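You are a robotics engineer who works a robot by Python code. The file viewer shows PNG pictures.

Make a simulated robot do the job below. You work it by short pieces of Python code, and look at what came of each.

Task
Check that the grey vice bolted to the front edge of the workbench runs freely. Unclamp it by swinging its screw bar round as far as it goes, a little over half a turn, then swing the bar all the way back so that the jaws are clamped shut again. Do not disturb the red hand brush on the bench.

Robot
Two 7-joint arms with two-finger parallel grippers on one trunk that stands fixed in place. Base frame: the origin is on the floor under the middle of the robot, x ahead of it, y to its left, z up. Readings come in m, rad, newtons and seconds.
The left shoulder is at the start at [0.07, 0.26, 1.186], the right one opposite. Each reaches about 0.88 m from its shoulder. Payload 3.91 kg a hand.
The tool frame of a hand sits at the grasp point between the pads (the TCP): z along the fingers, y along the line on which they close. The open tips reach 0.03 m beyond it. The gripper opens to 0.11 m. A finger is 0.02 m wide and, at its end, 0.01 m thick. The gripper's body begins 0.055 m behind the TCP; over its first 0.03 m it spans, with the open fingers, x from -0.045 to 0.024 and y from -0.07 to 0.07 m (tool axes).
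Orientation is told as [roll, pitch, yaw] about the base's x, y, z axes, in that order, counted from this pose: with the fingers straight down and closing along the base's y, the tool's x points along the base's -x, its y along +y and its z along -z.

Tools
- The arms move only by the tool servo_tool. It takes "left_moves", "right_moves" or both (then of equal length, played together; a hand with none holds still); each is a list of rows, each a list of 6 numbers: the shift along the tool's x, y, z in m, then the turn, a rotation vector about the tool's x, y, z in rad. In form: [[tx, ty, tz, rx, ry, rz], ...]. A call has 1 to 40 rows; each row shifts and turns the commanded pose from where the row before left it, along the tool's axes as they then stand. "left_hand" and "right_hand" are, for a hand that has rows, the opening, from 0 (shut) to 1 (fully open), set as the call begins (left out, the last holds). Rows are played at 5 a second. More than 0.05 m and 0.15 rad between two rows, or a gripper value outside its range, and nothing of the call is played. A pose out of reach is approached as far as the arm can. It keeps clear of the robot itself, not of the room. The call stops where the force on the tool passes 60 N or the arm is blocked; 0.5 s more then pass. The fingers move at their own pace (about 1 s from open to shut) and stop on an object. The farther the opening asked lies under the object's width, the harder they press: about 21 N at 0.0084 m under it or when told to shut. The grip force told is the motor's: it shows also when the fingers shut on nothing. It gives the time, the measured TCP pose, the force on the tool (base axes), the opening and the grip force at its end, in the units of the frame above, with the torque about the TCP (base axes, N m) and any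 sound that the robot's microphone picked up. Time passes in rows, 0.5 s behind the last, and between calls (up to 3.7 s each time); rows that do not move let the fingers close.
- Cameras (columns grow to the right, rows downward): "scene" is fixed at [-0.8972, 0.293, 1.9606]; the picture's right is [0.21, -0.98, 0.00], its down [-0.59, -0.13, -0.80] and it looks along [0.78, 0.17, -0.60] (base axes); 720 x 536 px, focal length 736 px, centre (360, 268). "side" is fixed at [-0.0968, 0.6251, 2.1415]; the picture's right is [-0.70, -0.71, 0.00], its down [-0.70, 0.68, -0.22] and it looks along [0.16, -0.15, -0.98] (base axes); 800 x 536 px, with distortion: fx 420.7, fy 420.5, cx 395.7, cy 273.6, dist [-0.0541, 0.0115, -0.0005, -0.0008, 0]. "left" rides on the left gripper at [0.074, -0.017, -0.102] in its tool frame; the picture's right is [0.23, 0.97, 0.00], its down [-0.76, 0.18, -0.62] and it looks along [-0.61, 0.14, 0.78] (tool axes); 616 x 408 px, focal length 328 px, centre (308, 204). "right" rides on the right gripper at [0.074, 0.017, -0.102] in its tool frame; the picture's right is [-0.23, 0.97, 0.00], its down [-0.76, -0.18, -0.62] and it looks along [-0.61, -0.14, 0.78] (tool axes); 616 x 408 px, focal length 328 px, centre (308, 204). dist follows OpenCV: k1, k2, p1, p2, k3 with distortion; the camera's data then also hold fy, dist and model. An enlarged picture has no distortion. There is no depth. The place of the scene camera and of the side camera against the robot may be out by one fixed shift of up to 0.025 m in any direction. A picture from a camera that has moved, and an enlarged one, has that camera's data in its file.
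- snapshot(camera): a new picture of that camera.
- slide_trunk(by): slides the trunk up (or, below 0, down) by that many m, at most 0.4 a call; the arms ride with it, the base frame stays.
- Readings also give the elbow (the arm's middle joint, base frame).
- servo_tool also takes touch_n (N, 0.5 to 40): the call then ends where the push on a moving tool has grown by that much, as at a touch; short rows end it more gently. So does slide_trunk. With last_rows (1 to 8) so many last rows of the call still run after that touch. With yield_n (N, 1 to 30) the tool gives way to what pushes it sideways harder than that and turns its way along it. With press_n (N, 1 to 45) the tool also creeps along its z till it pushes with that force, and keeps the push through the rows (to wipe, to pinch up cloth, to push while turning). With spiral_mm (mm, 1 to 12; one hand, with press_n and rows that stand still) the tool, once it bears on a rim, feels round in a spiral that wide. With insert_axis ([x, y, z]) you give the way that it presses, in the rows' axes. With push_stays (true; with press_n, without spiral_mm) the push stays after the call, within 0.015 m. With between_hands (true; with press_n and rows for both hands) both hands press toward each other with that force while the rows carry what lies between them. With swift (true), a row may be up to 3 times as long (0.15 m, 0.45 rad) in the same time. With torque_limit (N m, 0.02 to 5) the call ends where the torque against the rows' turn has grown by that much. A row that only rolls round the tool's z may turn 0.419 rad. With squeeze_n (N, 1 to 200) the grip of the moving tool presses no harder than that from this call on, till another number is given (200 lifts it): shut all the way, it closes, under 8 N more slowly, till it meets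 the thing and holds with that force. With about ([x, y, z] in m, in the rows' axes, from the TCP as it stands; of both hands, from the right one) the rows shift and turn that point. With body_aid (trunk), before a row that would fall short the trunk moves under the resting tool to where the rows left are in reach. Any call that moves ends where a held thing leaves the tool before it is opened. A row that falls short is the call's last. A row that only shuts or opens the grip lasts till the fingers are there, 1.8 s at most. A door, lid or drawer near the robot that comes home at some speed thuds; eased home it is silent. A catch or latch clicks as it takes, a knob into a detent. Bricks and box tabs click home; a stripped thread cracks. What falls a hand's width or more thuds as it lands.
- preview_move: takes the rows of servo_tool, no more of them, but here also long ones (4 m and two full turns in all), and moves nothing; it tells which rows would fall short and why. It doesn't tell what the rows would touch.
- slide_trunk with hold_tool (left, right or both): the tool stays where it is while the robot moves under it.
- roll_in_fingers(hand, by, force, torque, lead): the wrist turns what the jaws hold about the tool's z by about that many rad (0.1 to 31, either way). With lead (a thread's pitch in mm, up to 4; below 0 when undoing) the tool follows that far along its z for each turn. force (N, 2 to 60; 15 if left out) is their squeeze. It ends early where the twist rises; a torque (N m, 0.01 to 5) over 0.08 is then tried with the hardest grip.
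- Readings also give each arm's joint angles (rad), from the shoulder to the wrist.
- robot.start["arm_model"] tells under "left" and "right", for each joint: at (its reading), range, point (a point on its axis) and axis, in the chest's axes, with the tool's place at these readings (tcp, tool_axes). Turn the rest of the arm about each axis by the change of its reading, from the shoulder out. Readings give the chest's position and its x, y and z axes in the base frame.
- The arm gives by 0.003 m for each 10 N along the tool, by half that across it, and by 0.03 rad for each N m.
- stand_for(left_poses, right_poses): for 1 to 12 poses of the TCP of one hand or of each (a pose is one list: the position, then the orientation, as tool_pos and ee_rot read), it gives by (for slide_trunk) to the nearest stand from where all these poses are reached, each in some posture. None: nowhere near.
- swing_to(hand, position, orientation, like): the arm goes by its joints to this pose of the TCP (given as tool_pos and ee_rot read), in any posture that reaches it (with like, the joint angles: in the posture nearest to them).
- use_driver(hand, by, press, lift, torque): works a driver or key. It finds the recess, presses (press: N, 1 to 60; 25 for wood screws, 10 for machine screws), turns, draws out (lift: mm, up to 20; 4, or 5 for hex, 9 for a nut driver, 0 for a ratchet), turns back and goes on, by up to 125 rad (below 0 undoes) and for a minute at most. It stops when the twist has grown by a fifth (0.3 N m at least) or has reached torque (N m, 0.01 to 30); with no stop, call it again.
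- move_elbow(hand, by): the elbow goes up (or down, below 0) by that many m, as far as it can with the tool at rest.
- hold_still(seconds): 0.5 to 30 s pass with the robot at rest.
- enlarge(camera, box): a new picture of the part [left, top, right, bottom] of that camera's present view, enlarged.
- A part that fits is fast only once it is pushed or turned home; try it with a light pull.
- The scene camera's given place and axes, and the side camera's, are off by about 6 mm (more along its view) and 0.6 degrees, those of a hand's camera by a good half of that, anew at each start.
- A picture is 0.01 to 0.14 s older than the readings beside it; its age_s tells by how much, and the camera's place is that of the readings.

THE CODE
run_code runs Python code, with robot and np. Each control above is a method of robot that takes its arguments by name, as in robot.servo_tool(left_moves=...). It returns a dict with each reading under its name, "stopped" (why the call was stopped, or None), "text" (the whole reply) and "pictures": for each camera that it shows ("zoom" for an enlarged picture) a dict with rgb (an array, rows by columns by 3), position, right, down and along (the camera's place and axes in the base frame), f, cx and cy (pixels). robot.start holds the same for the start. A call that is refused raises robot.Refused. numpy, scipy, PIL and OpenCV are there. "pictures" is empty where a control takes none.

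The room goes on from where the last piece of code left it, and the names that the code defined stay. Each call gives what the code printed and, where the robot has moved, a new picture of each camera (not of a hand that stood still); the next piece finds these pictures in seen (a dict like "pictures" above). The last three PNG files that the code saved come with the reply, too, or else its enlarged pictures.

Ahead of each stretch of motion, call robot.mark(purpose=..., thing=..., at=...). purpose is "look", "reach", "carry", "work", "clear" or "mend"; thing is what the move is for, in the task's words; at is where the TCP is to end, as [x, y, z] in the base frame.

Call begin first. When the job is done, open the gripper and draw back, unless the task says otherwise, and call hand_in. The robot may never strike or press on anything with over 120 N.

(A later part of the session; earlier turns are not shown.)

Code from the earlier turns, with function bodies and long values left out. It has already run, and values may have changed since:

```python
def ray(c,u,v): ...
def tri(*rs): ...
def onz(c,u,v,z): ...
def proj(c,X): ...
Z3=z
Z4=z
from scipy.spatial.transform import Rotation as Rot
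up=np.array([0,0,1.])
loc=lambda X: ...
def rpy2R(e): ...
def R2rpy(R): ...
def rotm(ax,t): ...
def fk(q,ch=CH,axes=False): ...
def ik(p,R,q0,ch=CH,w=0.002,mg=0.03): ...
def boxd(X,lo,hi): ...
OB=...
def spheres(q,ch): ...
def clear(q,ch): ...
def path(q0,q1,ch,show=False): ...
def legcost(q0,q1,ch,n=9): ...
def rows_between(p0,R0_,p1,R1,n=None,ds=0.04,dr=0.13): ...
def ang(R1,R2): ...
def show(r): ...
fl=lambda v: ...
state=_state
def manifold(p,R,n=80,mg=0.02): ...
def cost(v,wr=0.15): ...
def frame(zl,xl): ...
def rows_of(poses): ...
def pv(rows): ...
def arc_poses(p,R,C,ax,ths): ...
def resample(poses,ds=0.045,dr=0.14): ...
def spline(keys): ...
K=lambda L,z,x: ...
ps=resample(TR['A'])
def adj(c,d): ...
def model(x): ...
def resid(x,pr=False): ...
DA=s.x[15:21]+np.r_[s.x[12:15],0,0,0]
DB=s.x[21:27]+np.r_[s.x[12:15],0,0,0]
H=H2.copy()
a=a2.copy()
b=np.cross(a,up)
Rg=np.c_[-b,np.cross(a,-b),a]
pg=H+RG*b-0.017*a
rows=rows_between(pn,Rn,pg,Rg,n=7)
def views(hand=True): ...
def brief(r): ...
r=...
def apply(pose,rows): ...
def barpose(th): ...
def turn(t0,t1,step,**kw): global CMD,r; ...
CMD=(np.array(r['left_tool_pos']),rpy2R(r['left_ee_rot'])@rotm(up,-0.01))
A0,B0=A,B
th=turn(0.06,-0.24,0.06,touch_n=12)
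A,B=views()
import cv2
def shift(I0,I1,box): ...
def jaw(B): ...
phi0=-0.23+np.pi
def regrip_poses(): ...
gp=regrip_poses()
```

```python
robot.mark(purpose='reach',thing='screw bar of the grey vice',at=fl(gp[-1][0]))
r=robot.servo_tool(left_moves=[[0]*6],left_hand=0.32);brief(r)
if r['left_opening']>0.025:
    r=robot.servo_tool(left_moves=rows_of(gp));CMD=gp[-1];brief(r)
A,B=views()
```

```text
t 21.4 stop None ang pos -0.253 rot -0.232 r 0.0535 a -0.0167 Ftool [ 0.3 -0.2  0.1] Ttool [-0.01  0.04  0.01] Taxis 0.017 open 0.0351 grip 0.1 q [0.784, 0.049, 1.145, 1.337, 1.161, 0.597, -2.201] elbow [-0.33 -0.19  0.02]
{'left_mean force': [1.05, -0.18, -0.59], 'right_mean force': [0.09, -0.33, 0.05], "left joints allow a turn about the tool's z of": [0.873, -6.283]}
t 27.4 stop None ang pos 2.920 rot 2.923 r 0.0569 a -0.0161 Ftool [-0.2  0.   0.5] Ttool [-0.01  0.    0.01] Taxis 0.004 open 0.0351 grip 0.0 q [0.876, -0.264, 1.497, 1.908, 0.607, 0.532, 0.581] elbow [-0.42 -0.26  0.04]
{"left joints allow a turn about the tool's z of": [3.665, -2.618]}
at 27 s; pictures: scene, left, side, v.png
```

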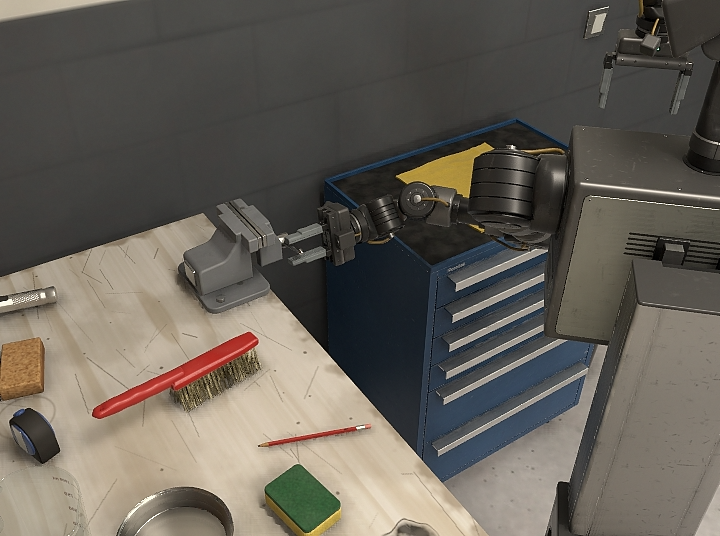

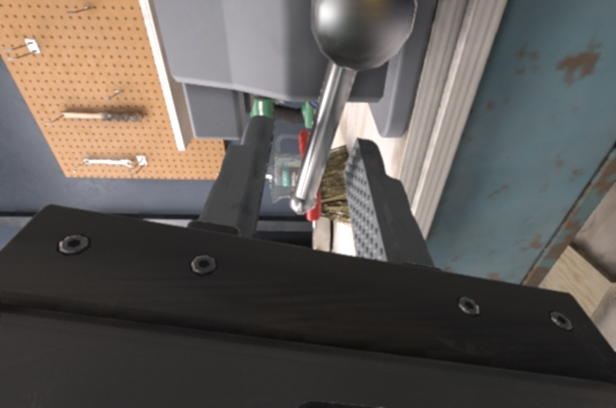

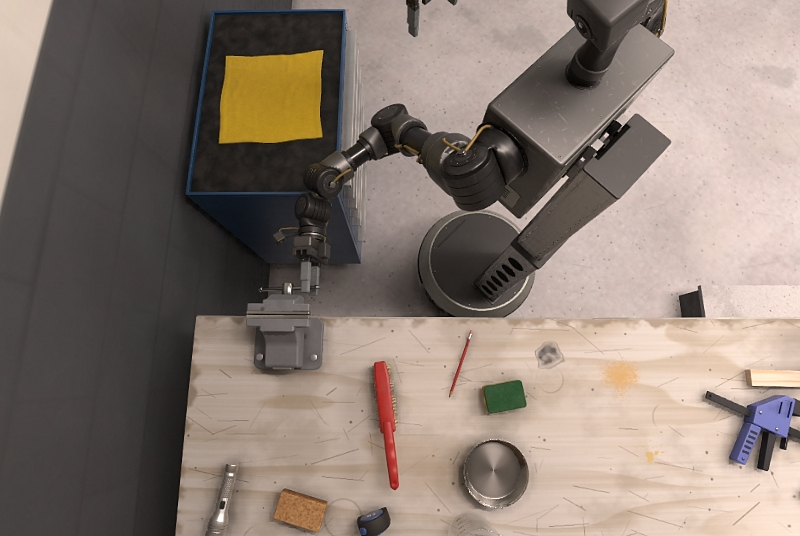

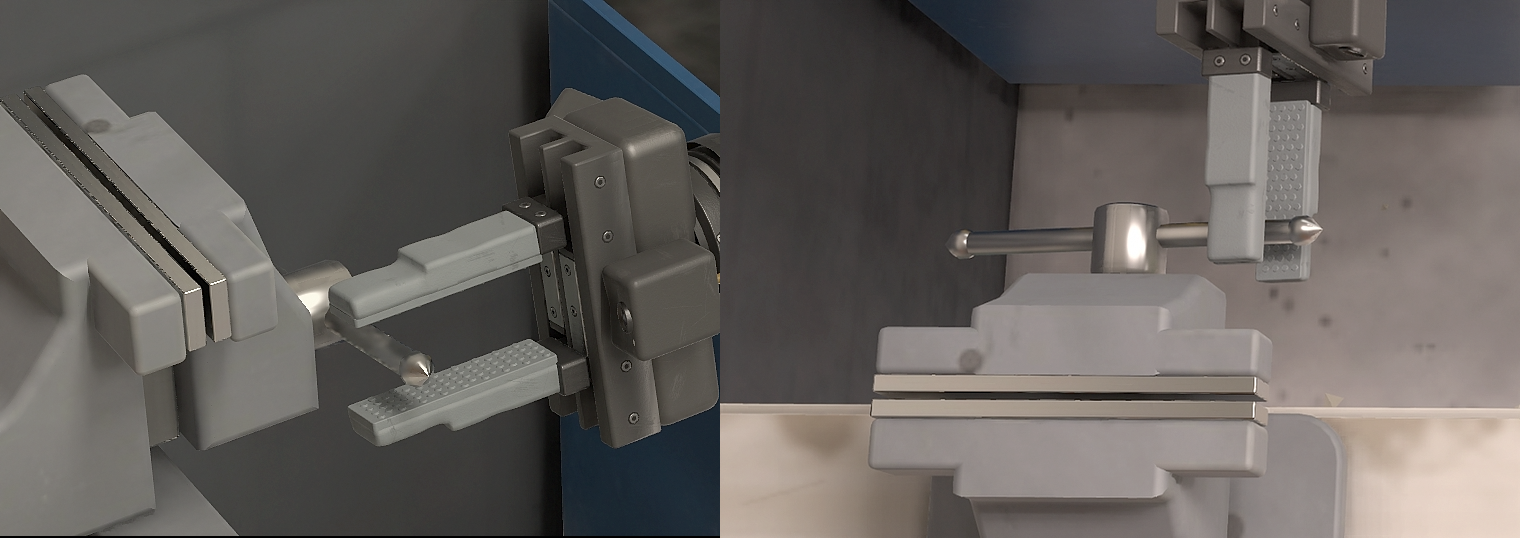

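```python
CMD=(np.array(r['left_tool_pos']),rpy2R(r['left_ee_rot']))
def barpose(th):
    p,R=arc_poses(pg,Rg,H,a,[-th])[0];return p+a*(0.0007-0.0006*(np.pi-th)),R
r=robot.servo_tool(left_moves=[[0]*6],left_hand=0.0);brief(r)
if 0.007<r['left_opening']<0.013:
    robot.mark(purpose='work',thing='screw bar of the grey vice',at=fl(barpose(-0.2)[0]))
    th=turn(2.915,0.05,0.086,touch_n=14)
    if r['stopped'] is None and r['left_opening']>0.007:
        th=turn(0.05,-0.65,0.045,touch_n=9)
A,B=views();jaw(B)
```

```text
t 28.1 stop None ang pos 2.926 rot 2.918 r 0.0567 a -0.0163 Ftool [-0.6  0.6 -0.3] Ttool [0.02 0.02 0.16] Taxis 0.119 open 0.0097 grip 21.0 q [0.876, -0.264, 1.497, 1.908, 0.609, 0.532, 0.578] elbow [-0.42 -0.26  0.04]
{'left_mean force': [-0.27, -0.11, 0.16], 'right_mean force': [-0.45, 0.33, -0.12], "left joints allow a turn about the tool's z of": [3.665, -2.618]}
t 35.3 stop None ang pos 0.048 rot 0.045 r 0.0582 a -0.0201 Ftool [-5.   0.1  3.6] Ttool [-0.01 -0.15 -0.11] Taxis -0.116 open 0.0096 grip 20.8 q [0.815, 0.028, 1.166, 1.391, 1.089, 0.611, -2.005] elbow [-0.34 -0.19  0.02]
{"left joints allow a turn about the tool's z of": [1.047, -5.934]}
t 39.0 stop None ang pos -0.656 rot -0.658 r 0.0578 a -0.0204 Ftool [-6.8  1.6  2.3] Ttool [-0.12 -0.14  0.04] Taxis -0.057 open 0.0096 grip 20.7 q [0.728, 0.049, 1.094, 1.297, 1.239, 0.557, -2.536] elbow [-0.32 -0.2   0.  ]
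{"left joints allow a turn about the tool's z of": [0.524, -6.283]}
moving jaw px (-9.5, 0.997) (-9.2, 0.975) fixed (-0.0, 0.996) (0.38 mm/px)
at 39 s; pictures: scene, left, side, v.png
```

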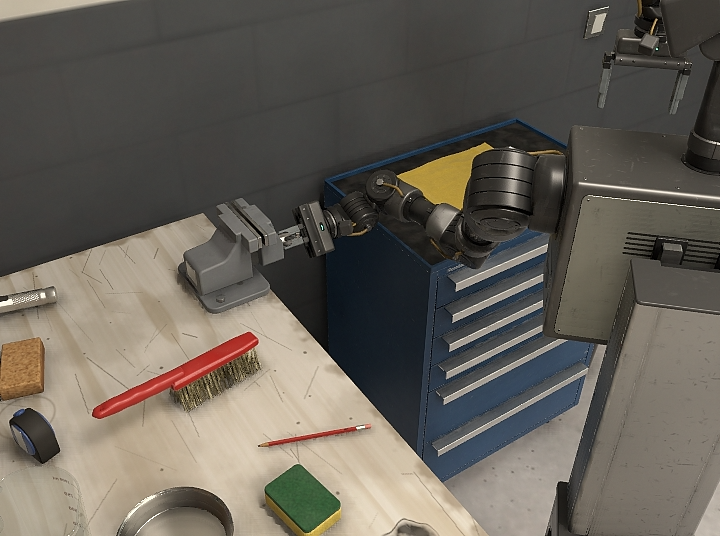

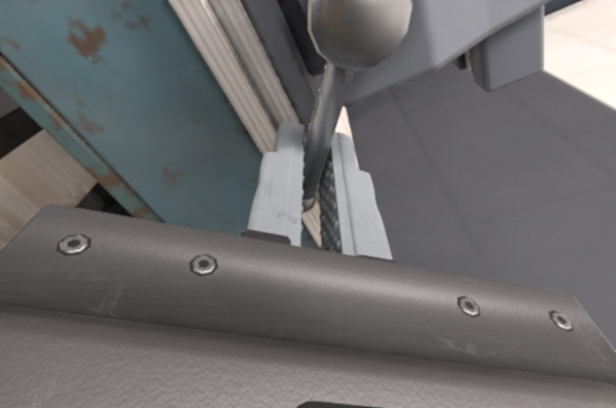

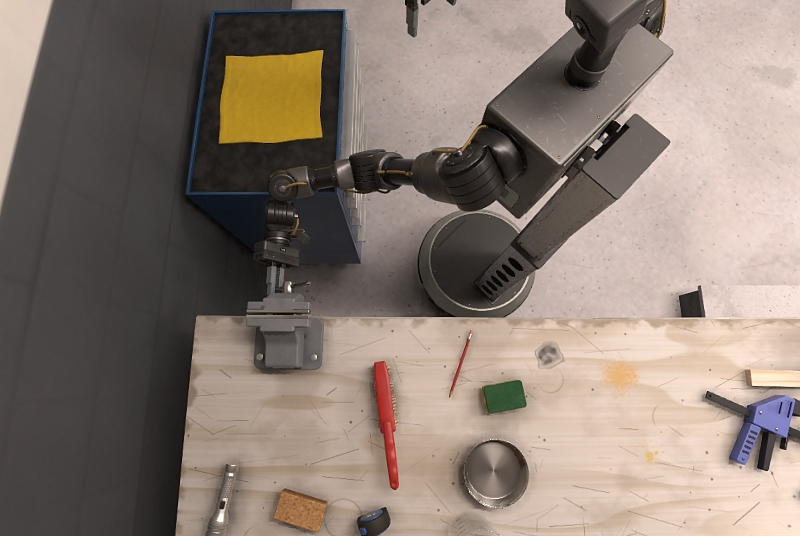

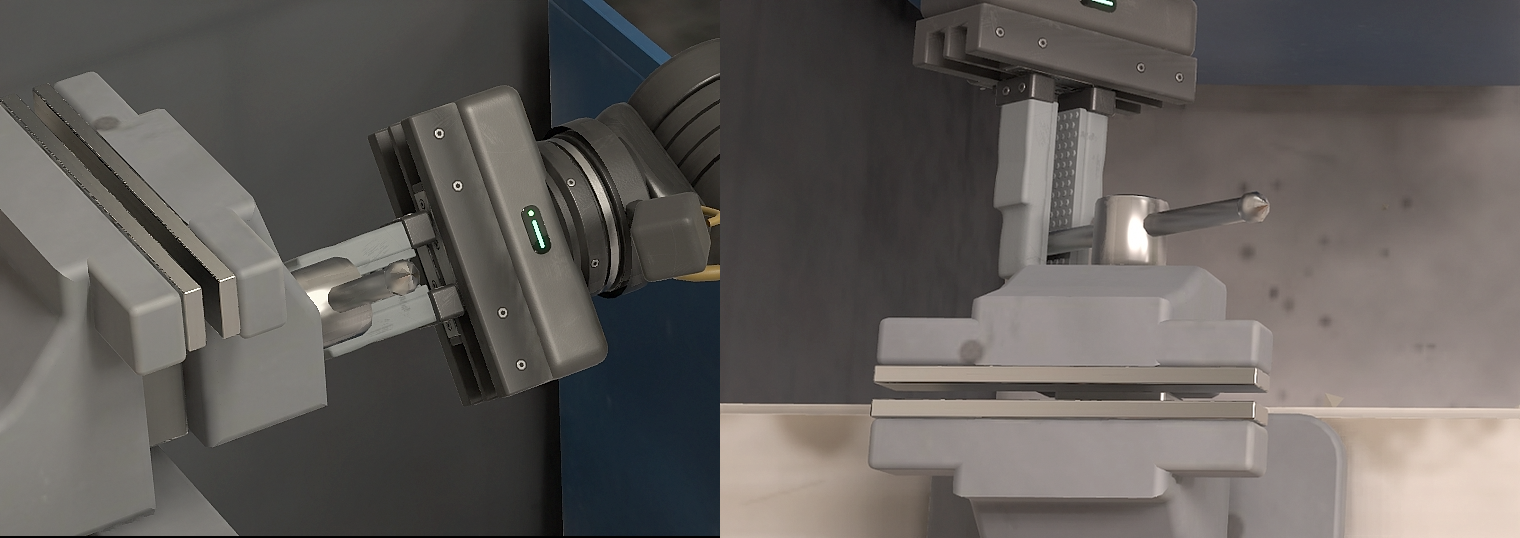

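```python
H=H+0.0008*b;pg=H+0.0572*b-0.017*a
def barpose(th):
    p,R=arc_poses(pg,Rg,H,a,[-th])[0];return p+a*(0.0008-0.00095*(np.pi-th)),R
print(pv(rows_of([CMD]+[barpose(t) for t in np.linspace(-0.65,-1.55,10)[1:]]))['text'])
robot.mark(purpose='work',thing='screw bar of the grey vice',at=fl(barpose(-0.85)[0]))
th=turn(-0.65,-1.1,0.04,touch_n=9)
A,B=views();jaw(B)
```

```text
left hand would fall short: row 7, 8, 9 (row 7: joint 5, 7 at its end (1 is at the shoulder); short by 0.005 m and 0.105 rad; another posture of the arm reaches the last pose; with body_aid the robot looks for a place from which the rows are in reach)
t 42.0 stop None ang pos -1.100 rot -1.108 r 0.0571 a -0.0199 Ftool [-2.4  2.1  2.3] Ttool [ 0.09 -0.03  0.12] Taxis 0.000 open 0.0096 grip 20.9 q [0.679, 0.017, 1.087, 1.323, 1.26, 0.536, -2.95] elbow [-0.32 -0.22 -0.01]
{"left joints allow a turn about the tool's z of": [0.0, -6.283]}
moving jaw px (-10.75, 0.998) (-10.5, 0.98) fixed (-0.0, 0.992) (0.38 mm/px)
at 42 s; pictures: scene, left, side, v.png
```

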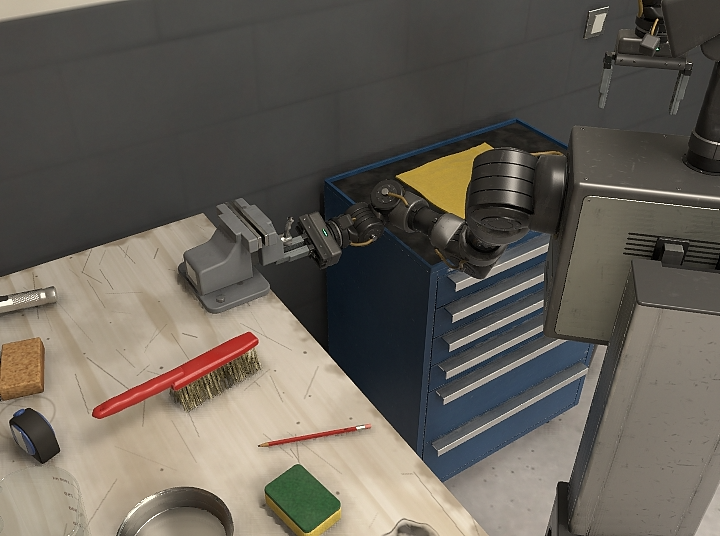

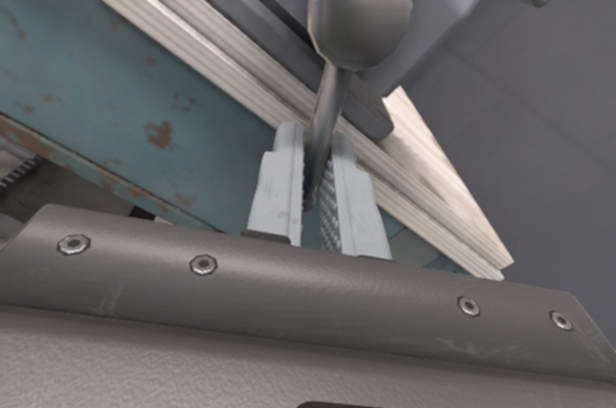

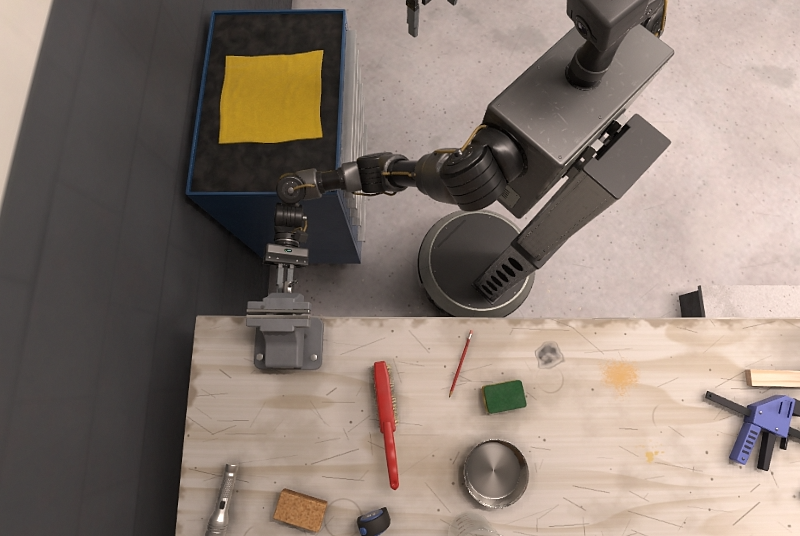

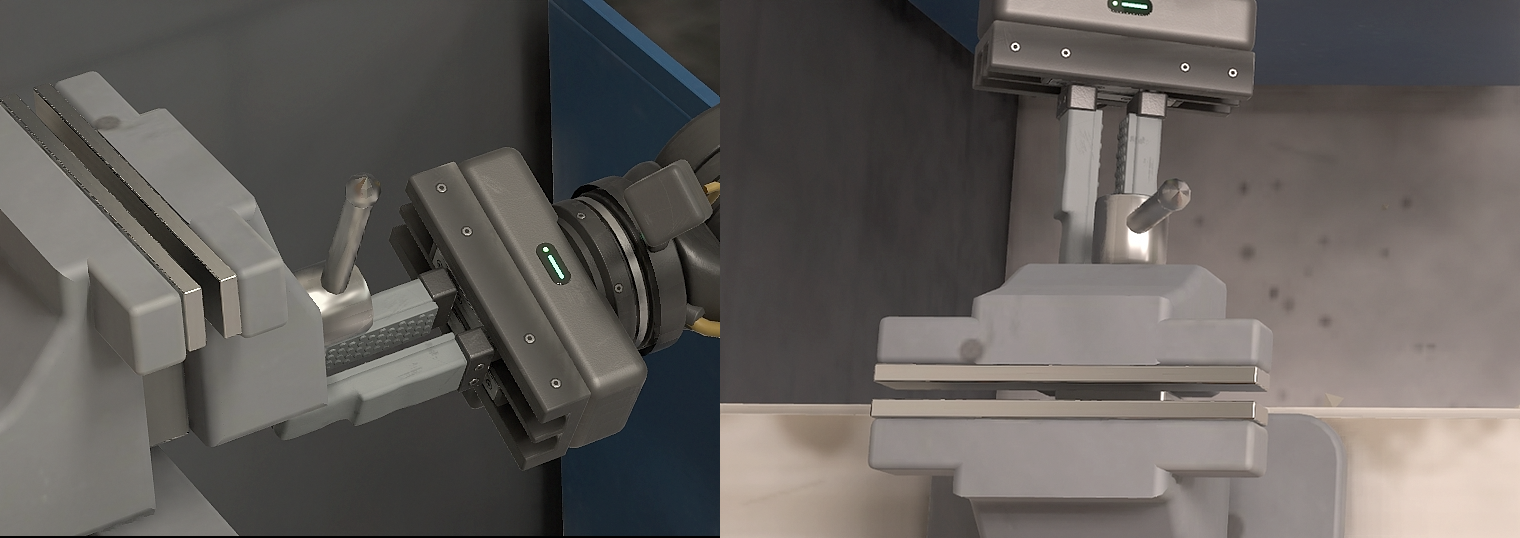

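```python
W=0.04;Rfix=barpose(-1.1)[1]
def pushpose(be,w=W+0.001):
    er=np.cos(be)*b+np.sin(be)*up;et=-np.sin(be)*b+np.cos(be)*up
    C=H+0.0472*er+0.005*et+a*(-0.017+0.0008-0.00095*(np.pi-be))
    return C-w/2*Rfix[:,1]-0.01*Rfix[:,0],Rfix
bes=np.linspace(-1.1,-1.9,17)
pp=[CMD]+[pushpose(-1.1,w) for w in (0.02,0.03)]+[pushpose(t) for t in bes]
o=pv(rows_of(pp));print(o['text'])
if 'every row' in o['text']:
    robot.mark(purpose='work',thing='screw bar of the grey vice',at=fl(pushpose(-1.45)[0]))
    r=robot.servo_tool(left_moves=[[0]*6]+rows_of(pp),left_hand=W/0.11,touch_n=12);brief(r)
    pn=np.array(r['left_tool_pos']);g=np.linspace(-1,-2,201);be=g[np.argmin([np.linalg.norm(pushpose(t)[0]-pn) for t in g])];print('bar',be,'total',np.pi-be)
    A,B=views();jaw(B)
```

```text
every row is in reach
t 47.7 stop None ang pos 4.309 rot -1.111 r 0.0693 a -0.0226 Ftool [-2.2  0.2  0.4] Ttool [-0.01  0.01  0.06] Taxis -0.067 open 0.0401 grip 0.0 q [0.567, -0.086, 1.058, 1.511, 1.262, 0.471, -2.983] elbow [-0.33 -0.27 -0.04]
{"left joints allow a turn about the tool's z of": [0.0, -6.283]}
bar -1.9649999999999999 total 5.106592653589793
moving jaw px (-13.0, 0.997) (-12.95, 0.997) fixed (-0.0, 0.982) (0.38 mm/px)
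at 48 s; pictures: scene, left, side, v.png
```

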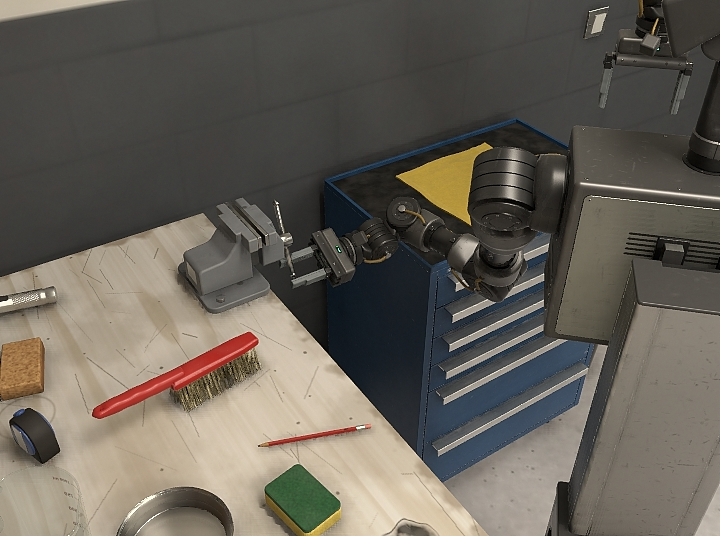

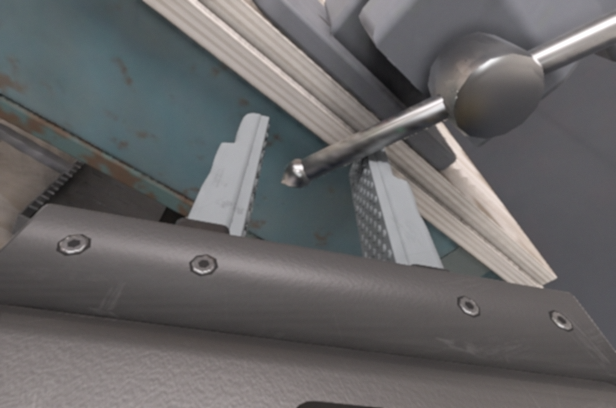

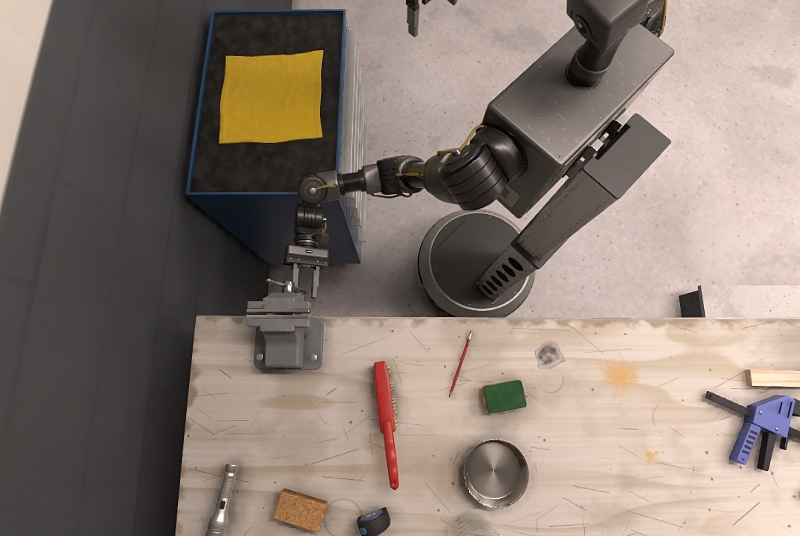

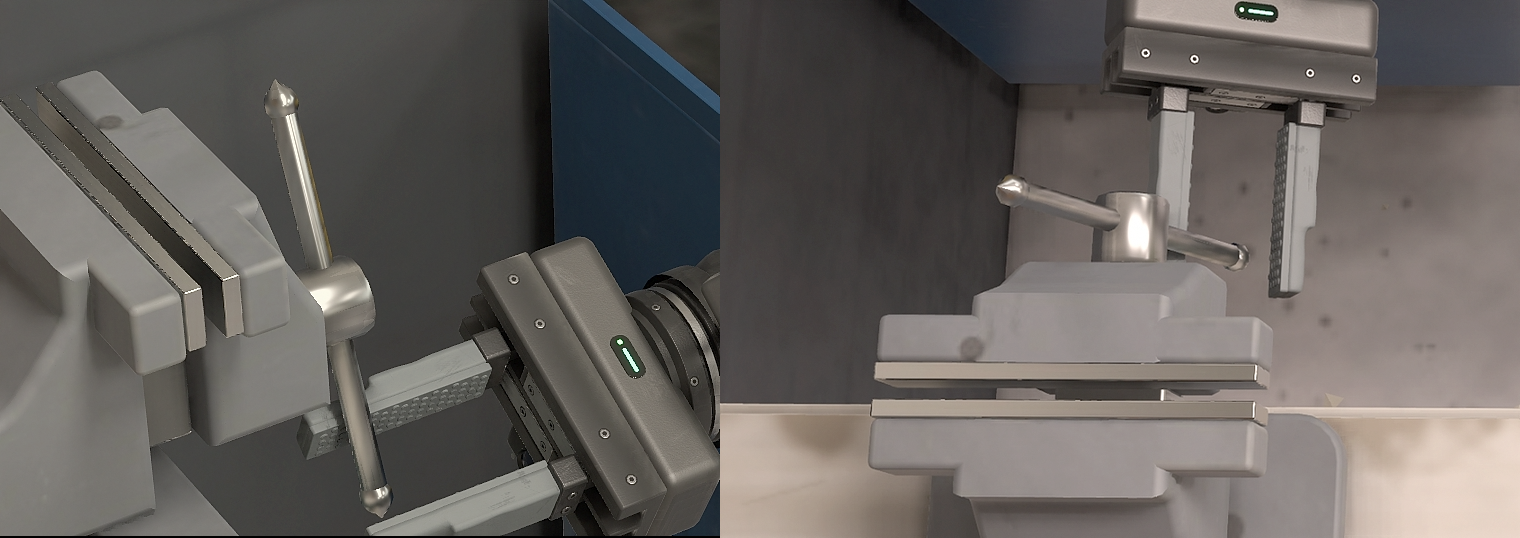

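```python
for k,(u,v) in {'cab wall near':((249,119),(201,302)),'cab wall far':((499,39),(237,21)),'bench corner':((90,161),(217,486))}.items():
    X,e=tri(ray(adj(Z4,DA),*u),ray(adj(Z3,DB),*v));print(k,X,e,loc(X))
for u,v in (((275,79),(995-720,189)),((281,99),(1012-720,191)),((375,497),(1236-720,257))):
    X,e=tri(ray(adj(A,DA),*u),ray(adj(B,DB),*v));L=loc(X);print(L,e,np.arctan2(L[2],L[1]))
pn=np.array(r['left_tool_pos']);Rn=rpy2R(r['left_ee_rot']);print(loc(pn),loc(pp[-1][0]),ang(Rn,Rfix))
z=robot.enlarge(camera='scene',box=[165,170,465,330])
z=robot.enlarge(camera='side',box=[230,265,350,385])
```

```text
cab wall near [0.7367 0.7149 0.96  ] [0.0008, 0.0008] [-0.3218  0.3751 -0.1518]
cab wall far [1.226  0.2332 0.9568] [0.0014, 0.0014] [-1.0084  0.3782 -0.155 ]
bench corner [0.373  0.8975 1.0636] [0.0001, 0.0001] [ 0.0649  0.2484 -0.0482]
[-0.0047  0.0302  0.0773] [0.0009, 0.0009] 1.1980436208672587
[-0.0048  0.0258  0.0714] [0.0004, 0.0004] 1.2240889897591676
[-0.0054 -0.0278 -0.0716] [0.0003, 0.0003] -1.9412258715227912
[-0.0226 -0.0272 -0.0638] [-0.021  -0.0243 -0.0645] 0.012966369821844832
at 48 s; pictures: 082_zoom.png, 083_zoom.png
```

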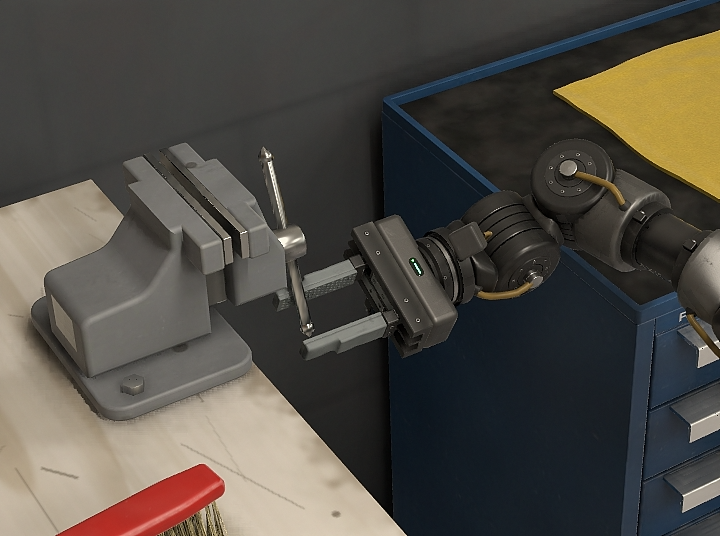

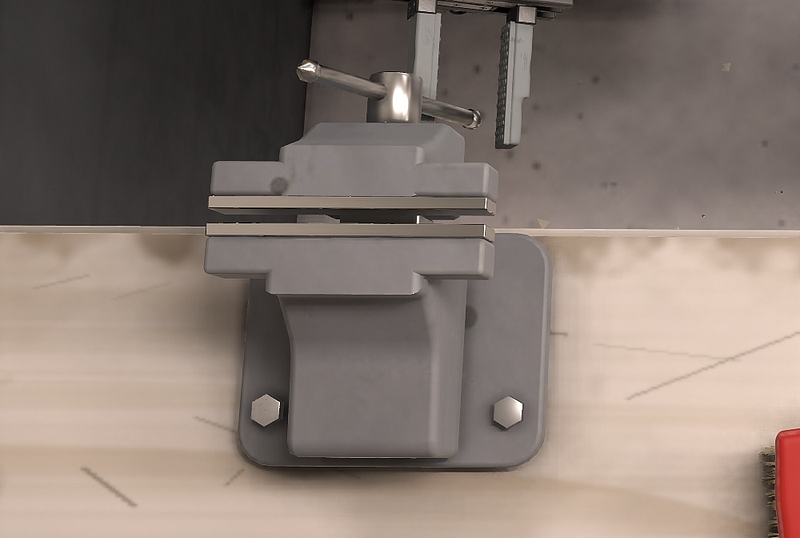

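```python
OB['cab']=([-1.01,-0.125,-2],[-0.32,0.38,-0.15]);LO=np.array([o[0] for o in OB.values()]);HI=np.array([o[1] for o in OB.values()])
def pegpose(be,roll,y0,y1,rho=0.051,sgn=-1):
    # fingers' cross-section x in +-0.01, y in y0..y1 pushes the bar (sgn -1: clockwise)
    R=barpose(roll)[1];er=np.cos(be)*b+np.sin(be)*up;t=sgn*(-np.sin(be)*b+np.cos(be)*up)
    sup=0.0085*abs(R[:,0]@t)+((y1-y0)/2-0.0015)*abs(R[:,1]@t)+0.0015
    Fc=H+rho*er-(0.005+sup)*t+a*(-0.0175-0.000955*(np.pi-be))
    return Fc-(y0+y1)/2*R[:,1],R
def gap(pose,be,y0,y1):
    p,R=pose;er=np.cos(be)*b+np.sin(be)*up;d=9
    for x in np.linspace(-.01,.01,5):
        for y in np.linspace(y0,y1,3):
            X=p+R[:,0]*x+R[:,1]*y-H;X-=a*(X@a);s=np.clip(X@er,-0.078,0.078);d=min(d,np.linalg.norm(X-s*er)-0.006)
    return d
W=0.05;bes=np.linspace(-1.935,-3.66,27)
rolls=np.interp(bes,[-3.66,-2.6,-1.935],[-0.8,-0.8,-1.1])
pp=[(pn,Rn)]+[pegpose(t,ro,W/2,W/2+0.01) for t,ro in zip(bes,rolls)]
print(np.round([gap(p,t,-W/2-0.01,-W/2) for p,t in zip(pp[1:],bes)],3),loc(pp[1][0]),min(loc(p[0])[2] for p in pp))
o=pv(rows_of(pp));print(o['text'])
q=np.array(r['left_joint angles']);ch=np.array(r['chest position']);cl=[]
for p,R in pp:
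    q,e=ik(p,R,q,ch,mg=0.01);cl.append(state(q,ch)[2][4])
print(np.round(cl,3))
if 'every row' in o['text'] and min(cl)>0.02:
    robot.mark(purpose='work',thing='screw bar of the grey vice',at=fl(pp[-1][0]))
    r=robot.servo_tool(left_moves=rows_of(pp),left_hand=W/0.11,touch_n=12);brief(r)
    pn=np.array(r['left_tool_pos']);i=np.argmin([np.linalg.norm(p[0]-pn) for p in pp[1:]]);print('bar',bes[i],'total',np.pi-bes[i])
    A,B=views();jaw(B)
```

```text
[0.019 0.018 0.018 0.018 0.018 0.019 0.02  0.021 0.023 0.025 0.028 0.03
 0.032 0.034 0.036 0.038 0.04  0.042 0.044 0.046 0.047 0.049 0.051 0.052
 0.054 0.055 0.056] [-0.0223 -0.0307 -0.0667] -0.06744500930728581
every row is in reach
[0.062 0.06  0.059 0.059 0.058 0.058 0.058 0.058 0.059 0.06  0.06  0.061
 0.062 0.064 0.065 0.067 0.069 0.072 0.074 0.076 0.079 0.081 0.084 0.087
 0.089 0.092 0.095 0.097]
t 53.5 stop None ang pos 3.251 rot -0.798 r 0.0705 a -0.0243 Ftool [-1.6 -0.7  0.5] Ttool [-0.01 -0.07  0.04] Taxis -0.074 open 0.0498 grip 0.0 q [0.529, -0.182, 0.986, 1.852, 1.227, 0.426, -2.923] elbow [-0.35 -0.3  -0.04]
{"left joints allow a turn about the tool's z of": [0.0, -6.109]}
bar -3.66 total 6.801592653589793
moving jaw px (-17.4, 0.992) (-17.0, 0.99) fixed (-0.0, 0.973) (0.38 mm/px)
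at 54 s; pictures: scene, left, side, v.png
```

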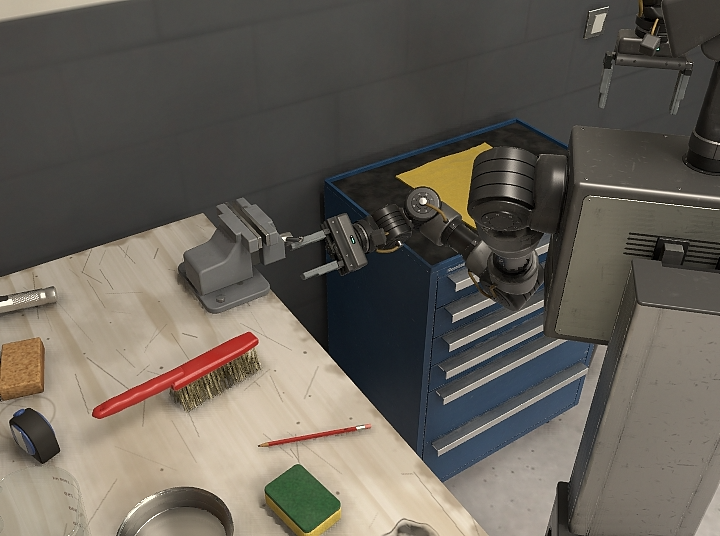

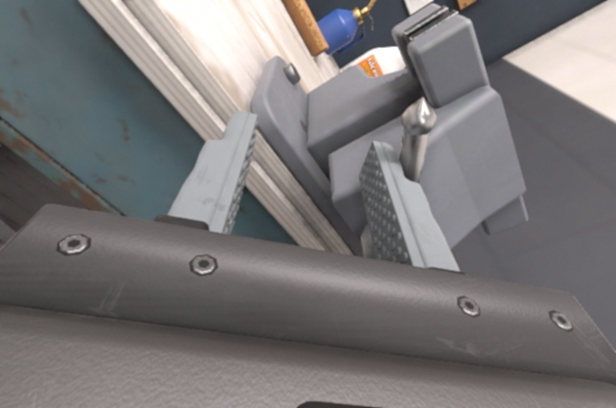

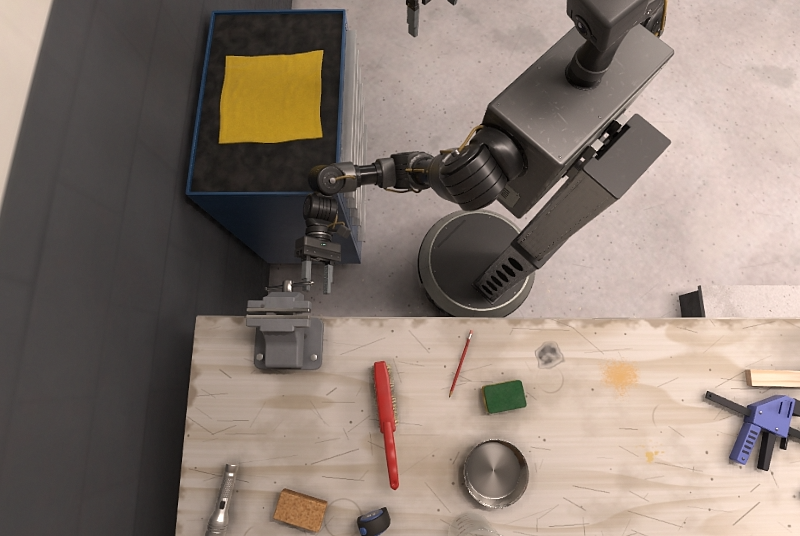

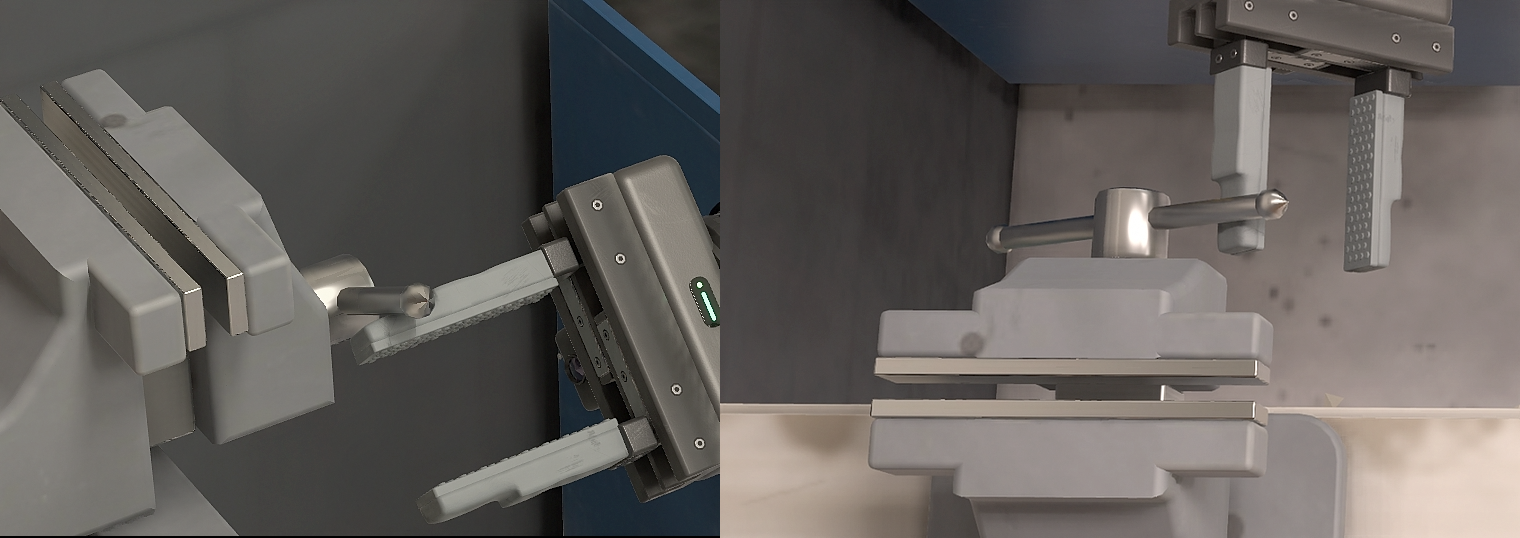

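```python
RHO=0.037
def crank(be,roll=-0.3,rho=RHO,sgn=-1): return pegpose(be,roll,-0.0105,0.0105,rho,sgn)
def cur(): return np.array(r['left_tool_pos']),rpy2R(r['left_ee_rot'])
def shift(I0,I1,box,lo=-300):
    g=lambda I:cv2.GaussianBlur(cv2.cvtColor(I['rgb'],cv2.COLOR_RGB2GRAY).astype(np.float32),(0,0),1.2)
    l,t,rr,bb=box;p0=np.gradient(g(I0)[:,l:rr].mean(axis=1));p1=np.gradient(g(I1)[:,l:rr].mean(axis=1));y=np.arange(t,bb)
    ds=np.arange(lo,10,0.1);c=[np.corrcoef(p0[y],np.interp(y+d,np.arange(len(p1)),p1))[0,1] for d in ds]
    return round(float(ds[np.nanargmax(c)]),2),round(float(np.nanmax(c)),3)
def cabclear(poses):
    q=np.array(r['left_joint angles']);ch=np.array(r['chest position']);cl=[]
    for p,R in poses:
        q,e=ik(p,R,q,ch,mg=0.01);cl.append(state(q,ch)[2][4])
    return min(cl)
CMD=pp[-1];BE=-3.66
bes=np.r_[BE,BE-np.cumsum([0.15,0.2,0.25]+[0.3]*35)]
pp=[CMD,CMD]+[crank(t,np.interp(BE-t,[0,2],[-0.8,-0.3]),np.interp(BE-t,[0,1.5],[0.049,RHO])) for t in bes]
o=pv(rows_of(pp));print(o['text'],cabclear(pp),loc(CMD[0]),loc(cur()[0]),loc(pp[2][0]))
if 'every row' in o['text'] and cabclear(pp)>0.02:
    robot.mark(purpose='work',thing='screw bar of the grey vice',at=fl(pp[-1][0]))
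    r=robot.servo_tool(left_moves=rows_of(pp),left_hand=0.0,touch_n=9);brief(r)
    if r['stopped'] is None: CMD=pp[-1];BE=bes[-1]
    print('total',np.pi-BE,'px expected',2.55*(np.pi-BE),loc(cur()[0])-loc(CMD[0]))
    A,B=views();jaw(B)
```

```text
every row is in reach 0.08212089248393462 [-0.024  -0.0719 -0.0062] [-0.0243 -0.0701 -0.0077] [-0.024  -0.0512  0.0091]
t 74.0 stop None ang pos 4.585 rot -0.299 r 0.0407 a -0.0340 Ftool [-2.8  1.8  0.2] Ttool [-0.03 -0.02  0.02] Taxis -0.103 open 0.0 grip 15.6 q [0.679, -0.096, 1.138, 1.513, 1.159, 0.564, -2.258] elbow [-0.35 -0.25 -0.01]
{"left joints allow a turn about the tool's z of": [0.873, -6.109]}
total 17.9015926535898 px expected 45.64906126665398 [ 0.0006  0.0023 -0.0002]
moving jaw px (-45.2, 0.992) (-44.9, 0.987) fixed (0.0, 0.884) (0.38 mm/px)
at 74 s; pictures: scene, left, side, v.png
```

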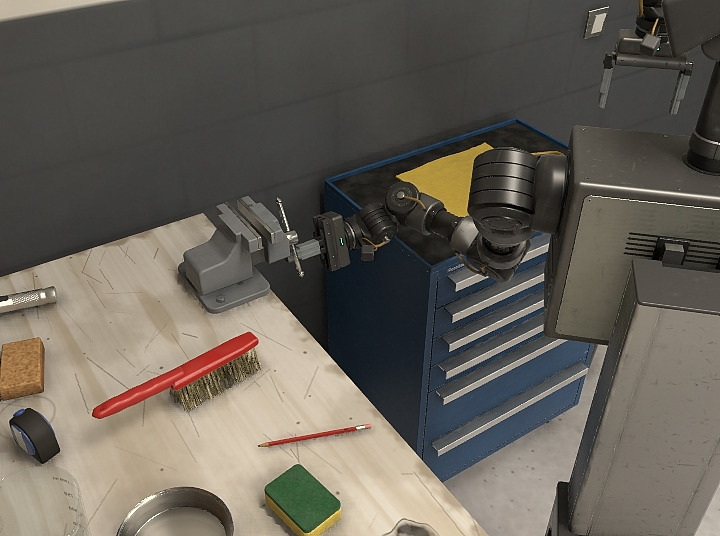

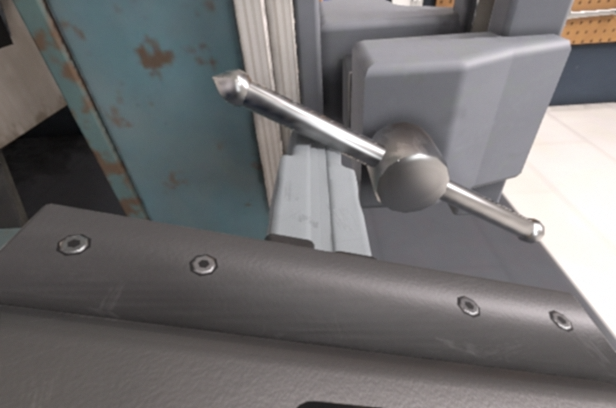

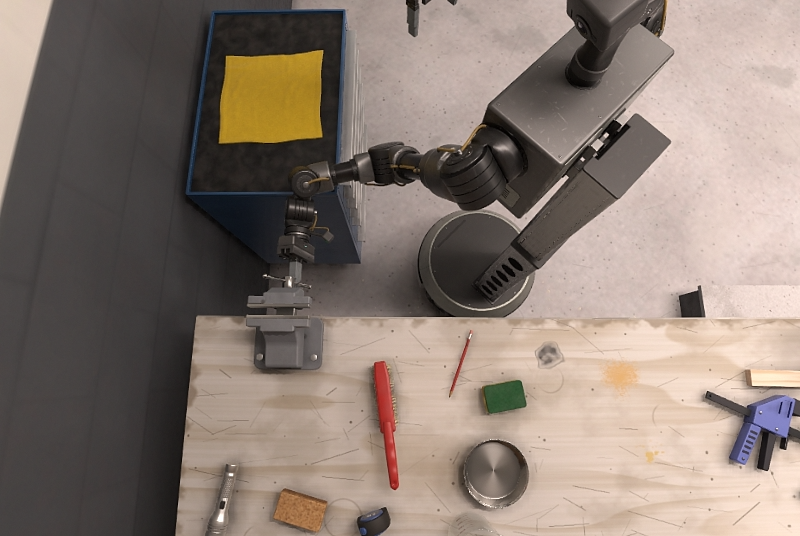

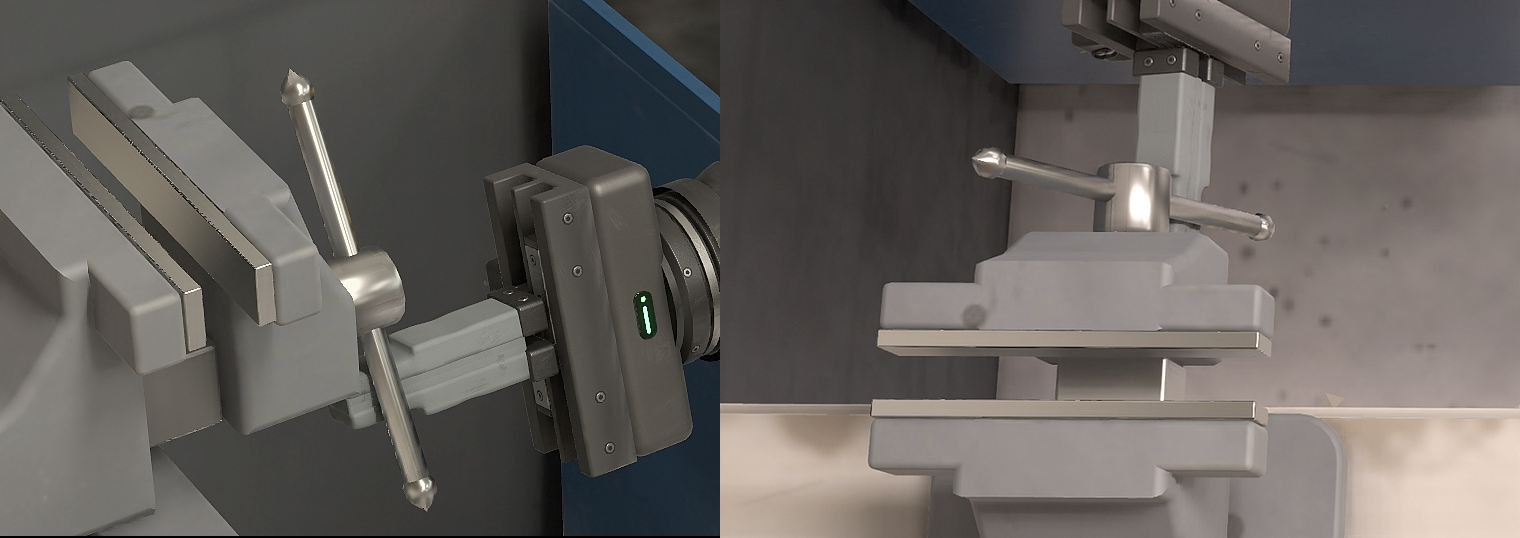

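```python
def knobs(pairs):
    Ls=[]
    for u,v in pairs:
        X,e=tri(ray(adj(A,DA),*u),ray(adj(B,DB),v[0]-720,v[1]));L=loc(X);print(L,e,np.arctan2(L[2],L[1]));Ls.append(L)
    print('centre',np.mean(Ls,axis=0),'expected a',-0.000955*(np.pi-BE),'angle',(BE+np.pi)%(2*np.pi)-np.pi);return np.mean(Ls,axis=0)
c=knobs((((297,89),(990,161)),((421,491),(1262,227))))
def wind():
    global r,CMD,BE,pp,bes
    bes=BE-0.3*np.arange(1,41);pp=[CMD]+[crank(t) for t in bes]
    o=pv(rows_of(pp));cc=cabclear(pp);print(o['text'],round(cc,3))
    if 'every row' not in o['text'] or cc<0.02: return False
    robot.mark(purpose='work',thing='screw bar of the grey vice',at=fl(pp[-1][0]))
    r=robot.servo_tool(left_moves=rows_of(pp),touch_n=9);brief(r)
    if r['stopped'] is not None: return False
    CMD=pp[-1];BE=bes[-1]
    print('total',np.pi-BE,'px expected',2.52*(np.pi-BE),loc(cur()[0])-loc(CMD[0]))
    return np.linalg.norm(r['left_force'])<8
if abs(c[0]+0.000955*(np.pi-BE))<0.0015:
    wind() and wind()
    A,B=views();jaw(B)
```

```text
[-0.0175  0.0373  0.0653] [0.0, 0.0] 1.0518209976826944
[-0.018  -0.0397 -0.0665] [0.0001, 0.0001] -2.1089363426219405
centre [-0.0177 -0.0012 -0.0006] expected a -0.017096020984178256 angle -2.1936293856408327
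every row is in reach 0.08
t 94.1 stop None ang pos -1.159 rot -0.299 r 0.0400 a -0.0454 Ftool [-0.4  2.5 -0.1] Ttool [-0.04 -0.02  0.04] Taxis -0.043 open 0.0 grip 15.5 q [0.752, -0.07, 1.176, 1.421, 1.14, 0.637, -2.243] elbow [-0.36 -0.23  0.01]
{"left joints allow a turn about the tool's z of": [0.873, -6.109]}
total 29.9015926535898 px expected 75.35201348704629 [0.0007 0.0012 0.0012]
every row is in reach 0.075
t 114.3 stop None ang pos -0.520 rot -0.295 r 0.0420 a -0.0594 Ftool [-0.5  2.4 -0.3] Ttool [-0.07  0.    0.03] Taxis -0.074 open 0.0 grip 15.3 q [0.822, -0.054, 1.194, 1.368, 1.127, 0.698, -2.26] elbow [-0.37 -0.21  0.03]
{"left joints allow a turn about the tool's z of": [0.873, -6.283]}
total 41.9015926535898 px expected 105.5920134870463 [-0.0019  0.0019  0.0022]
moving jaw px (-105.3, 0.969) (-105.4, 0.952) fixed (0.0, 0.882) (0.38 mm/px)
at 114 s; pictures: scene, left, side, v.png
```

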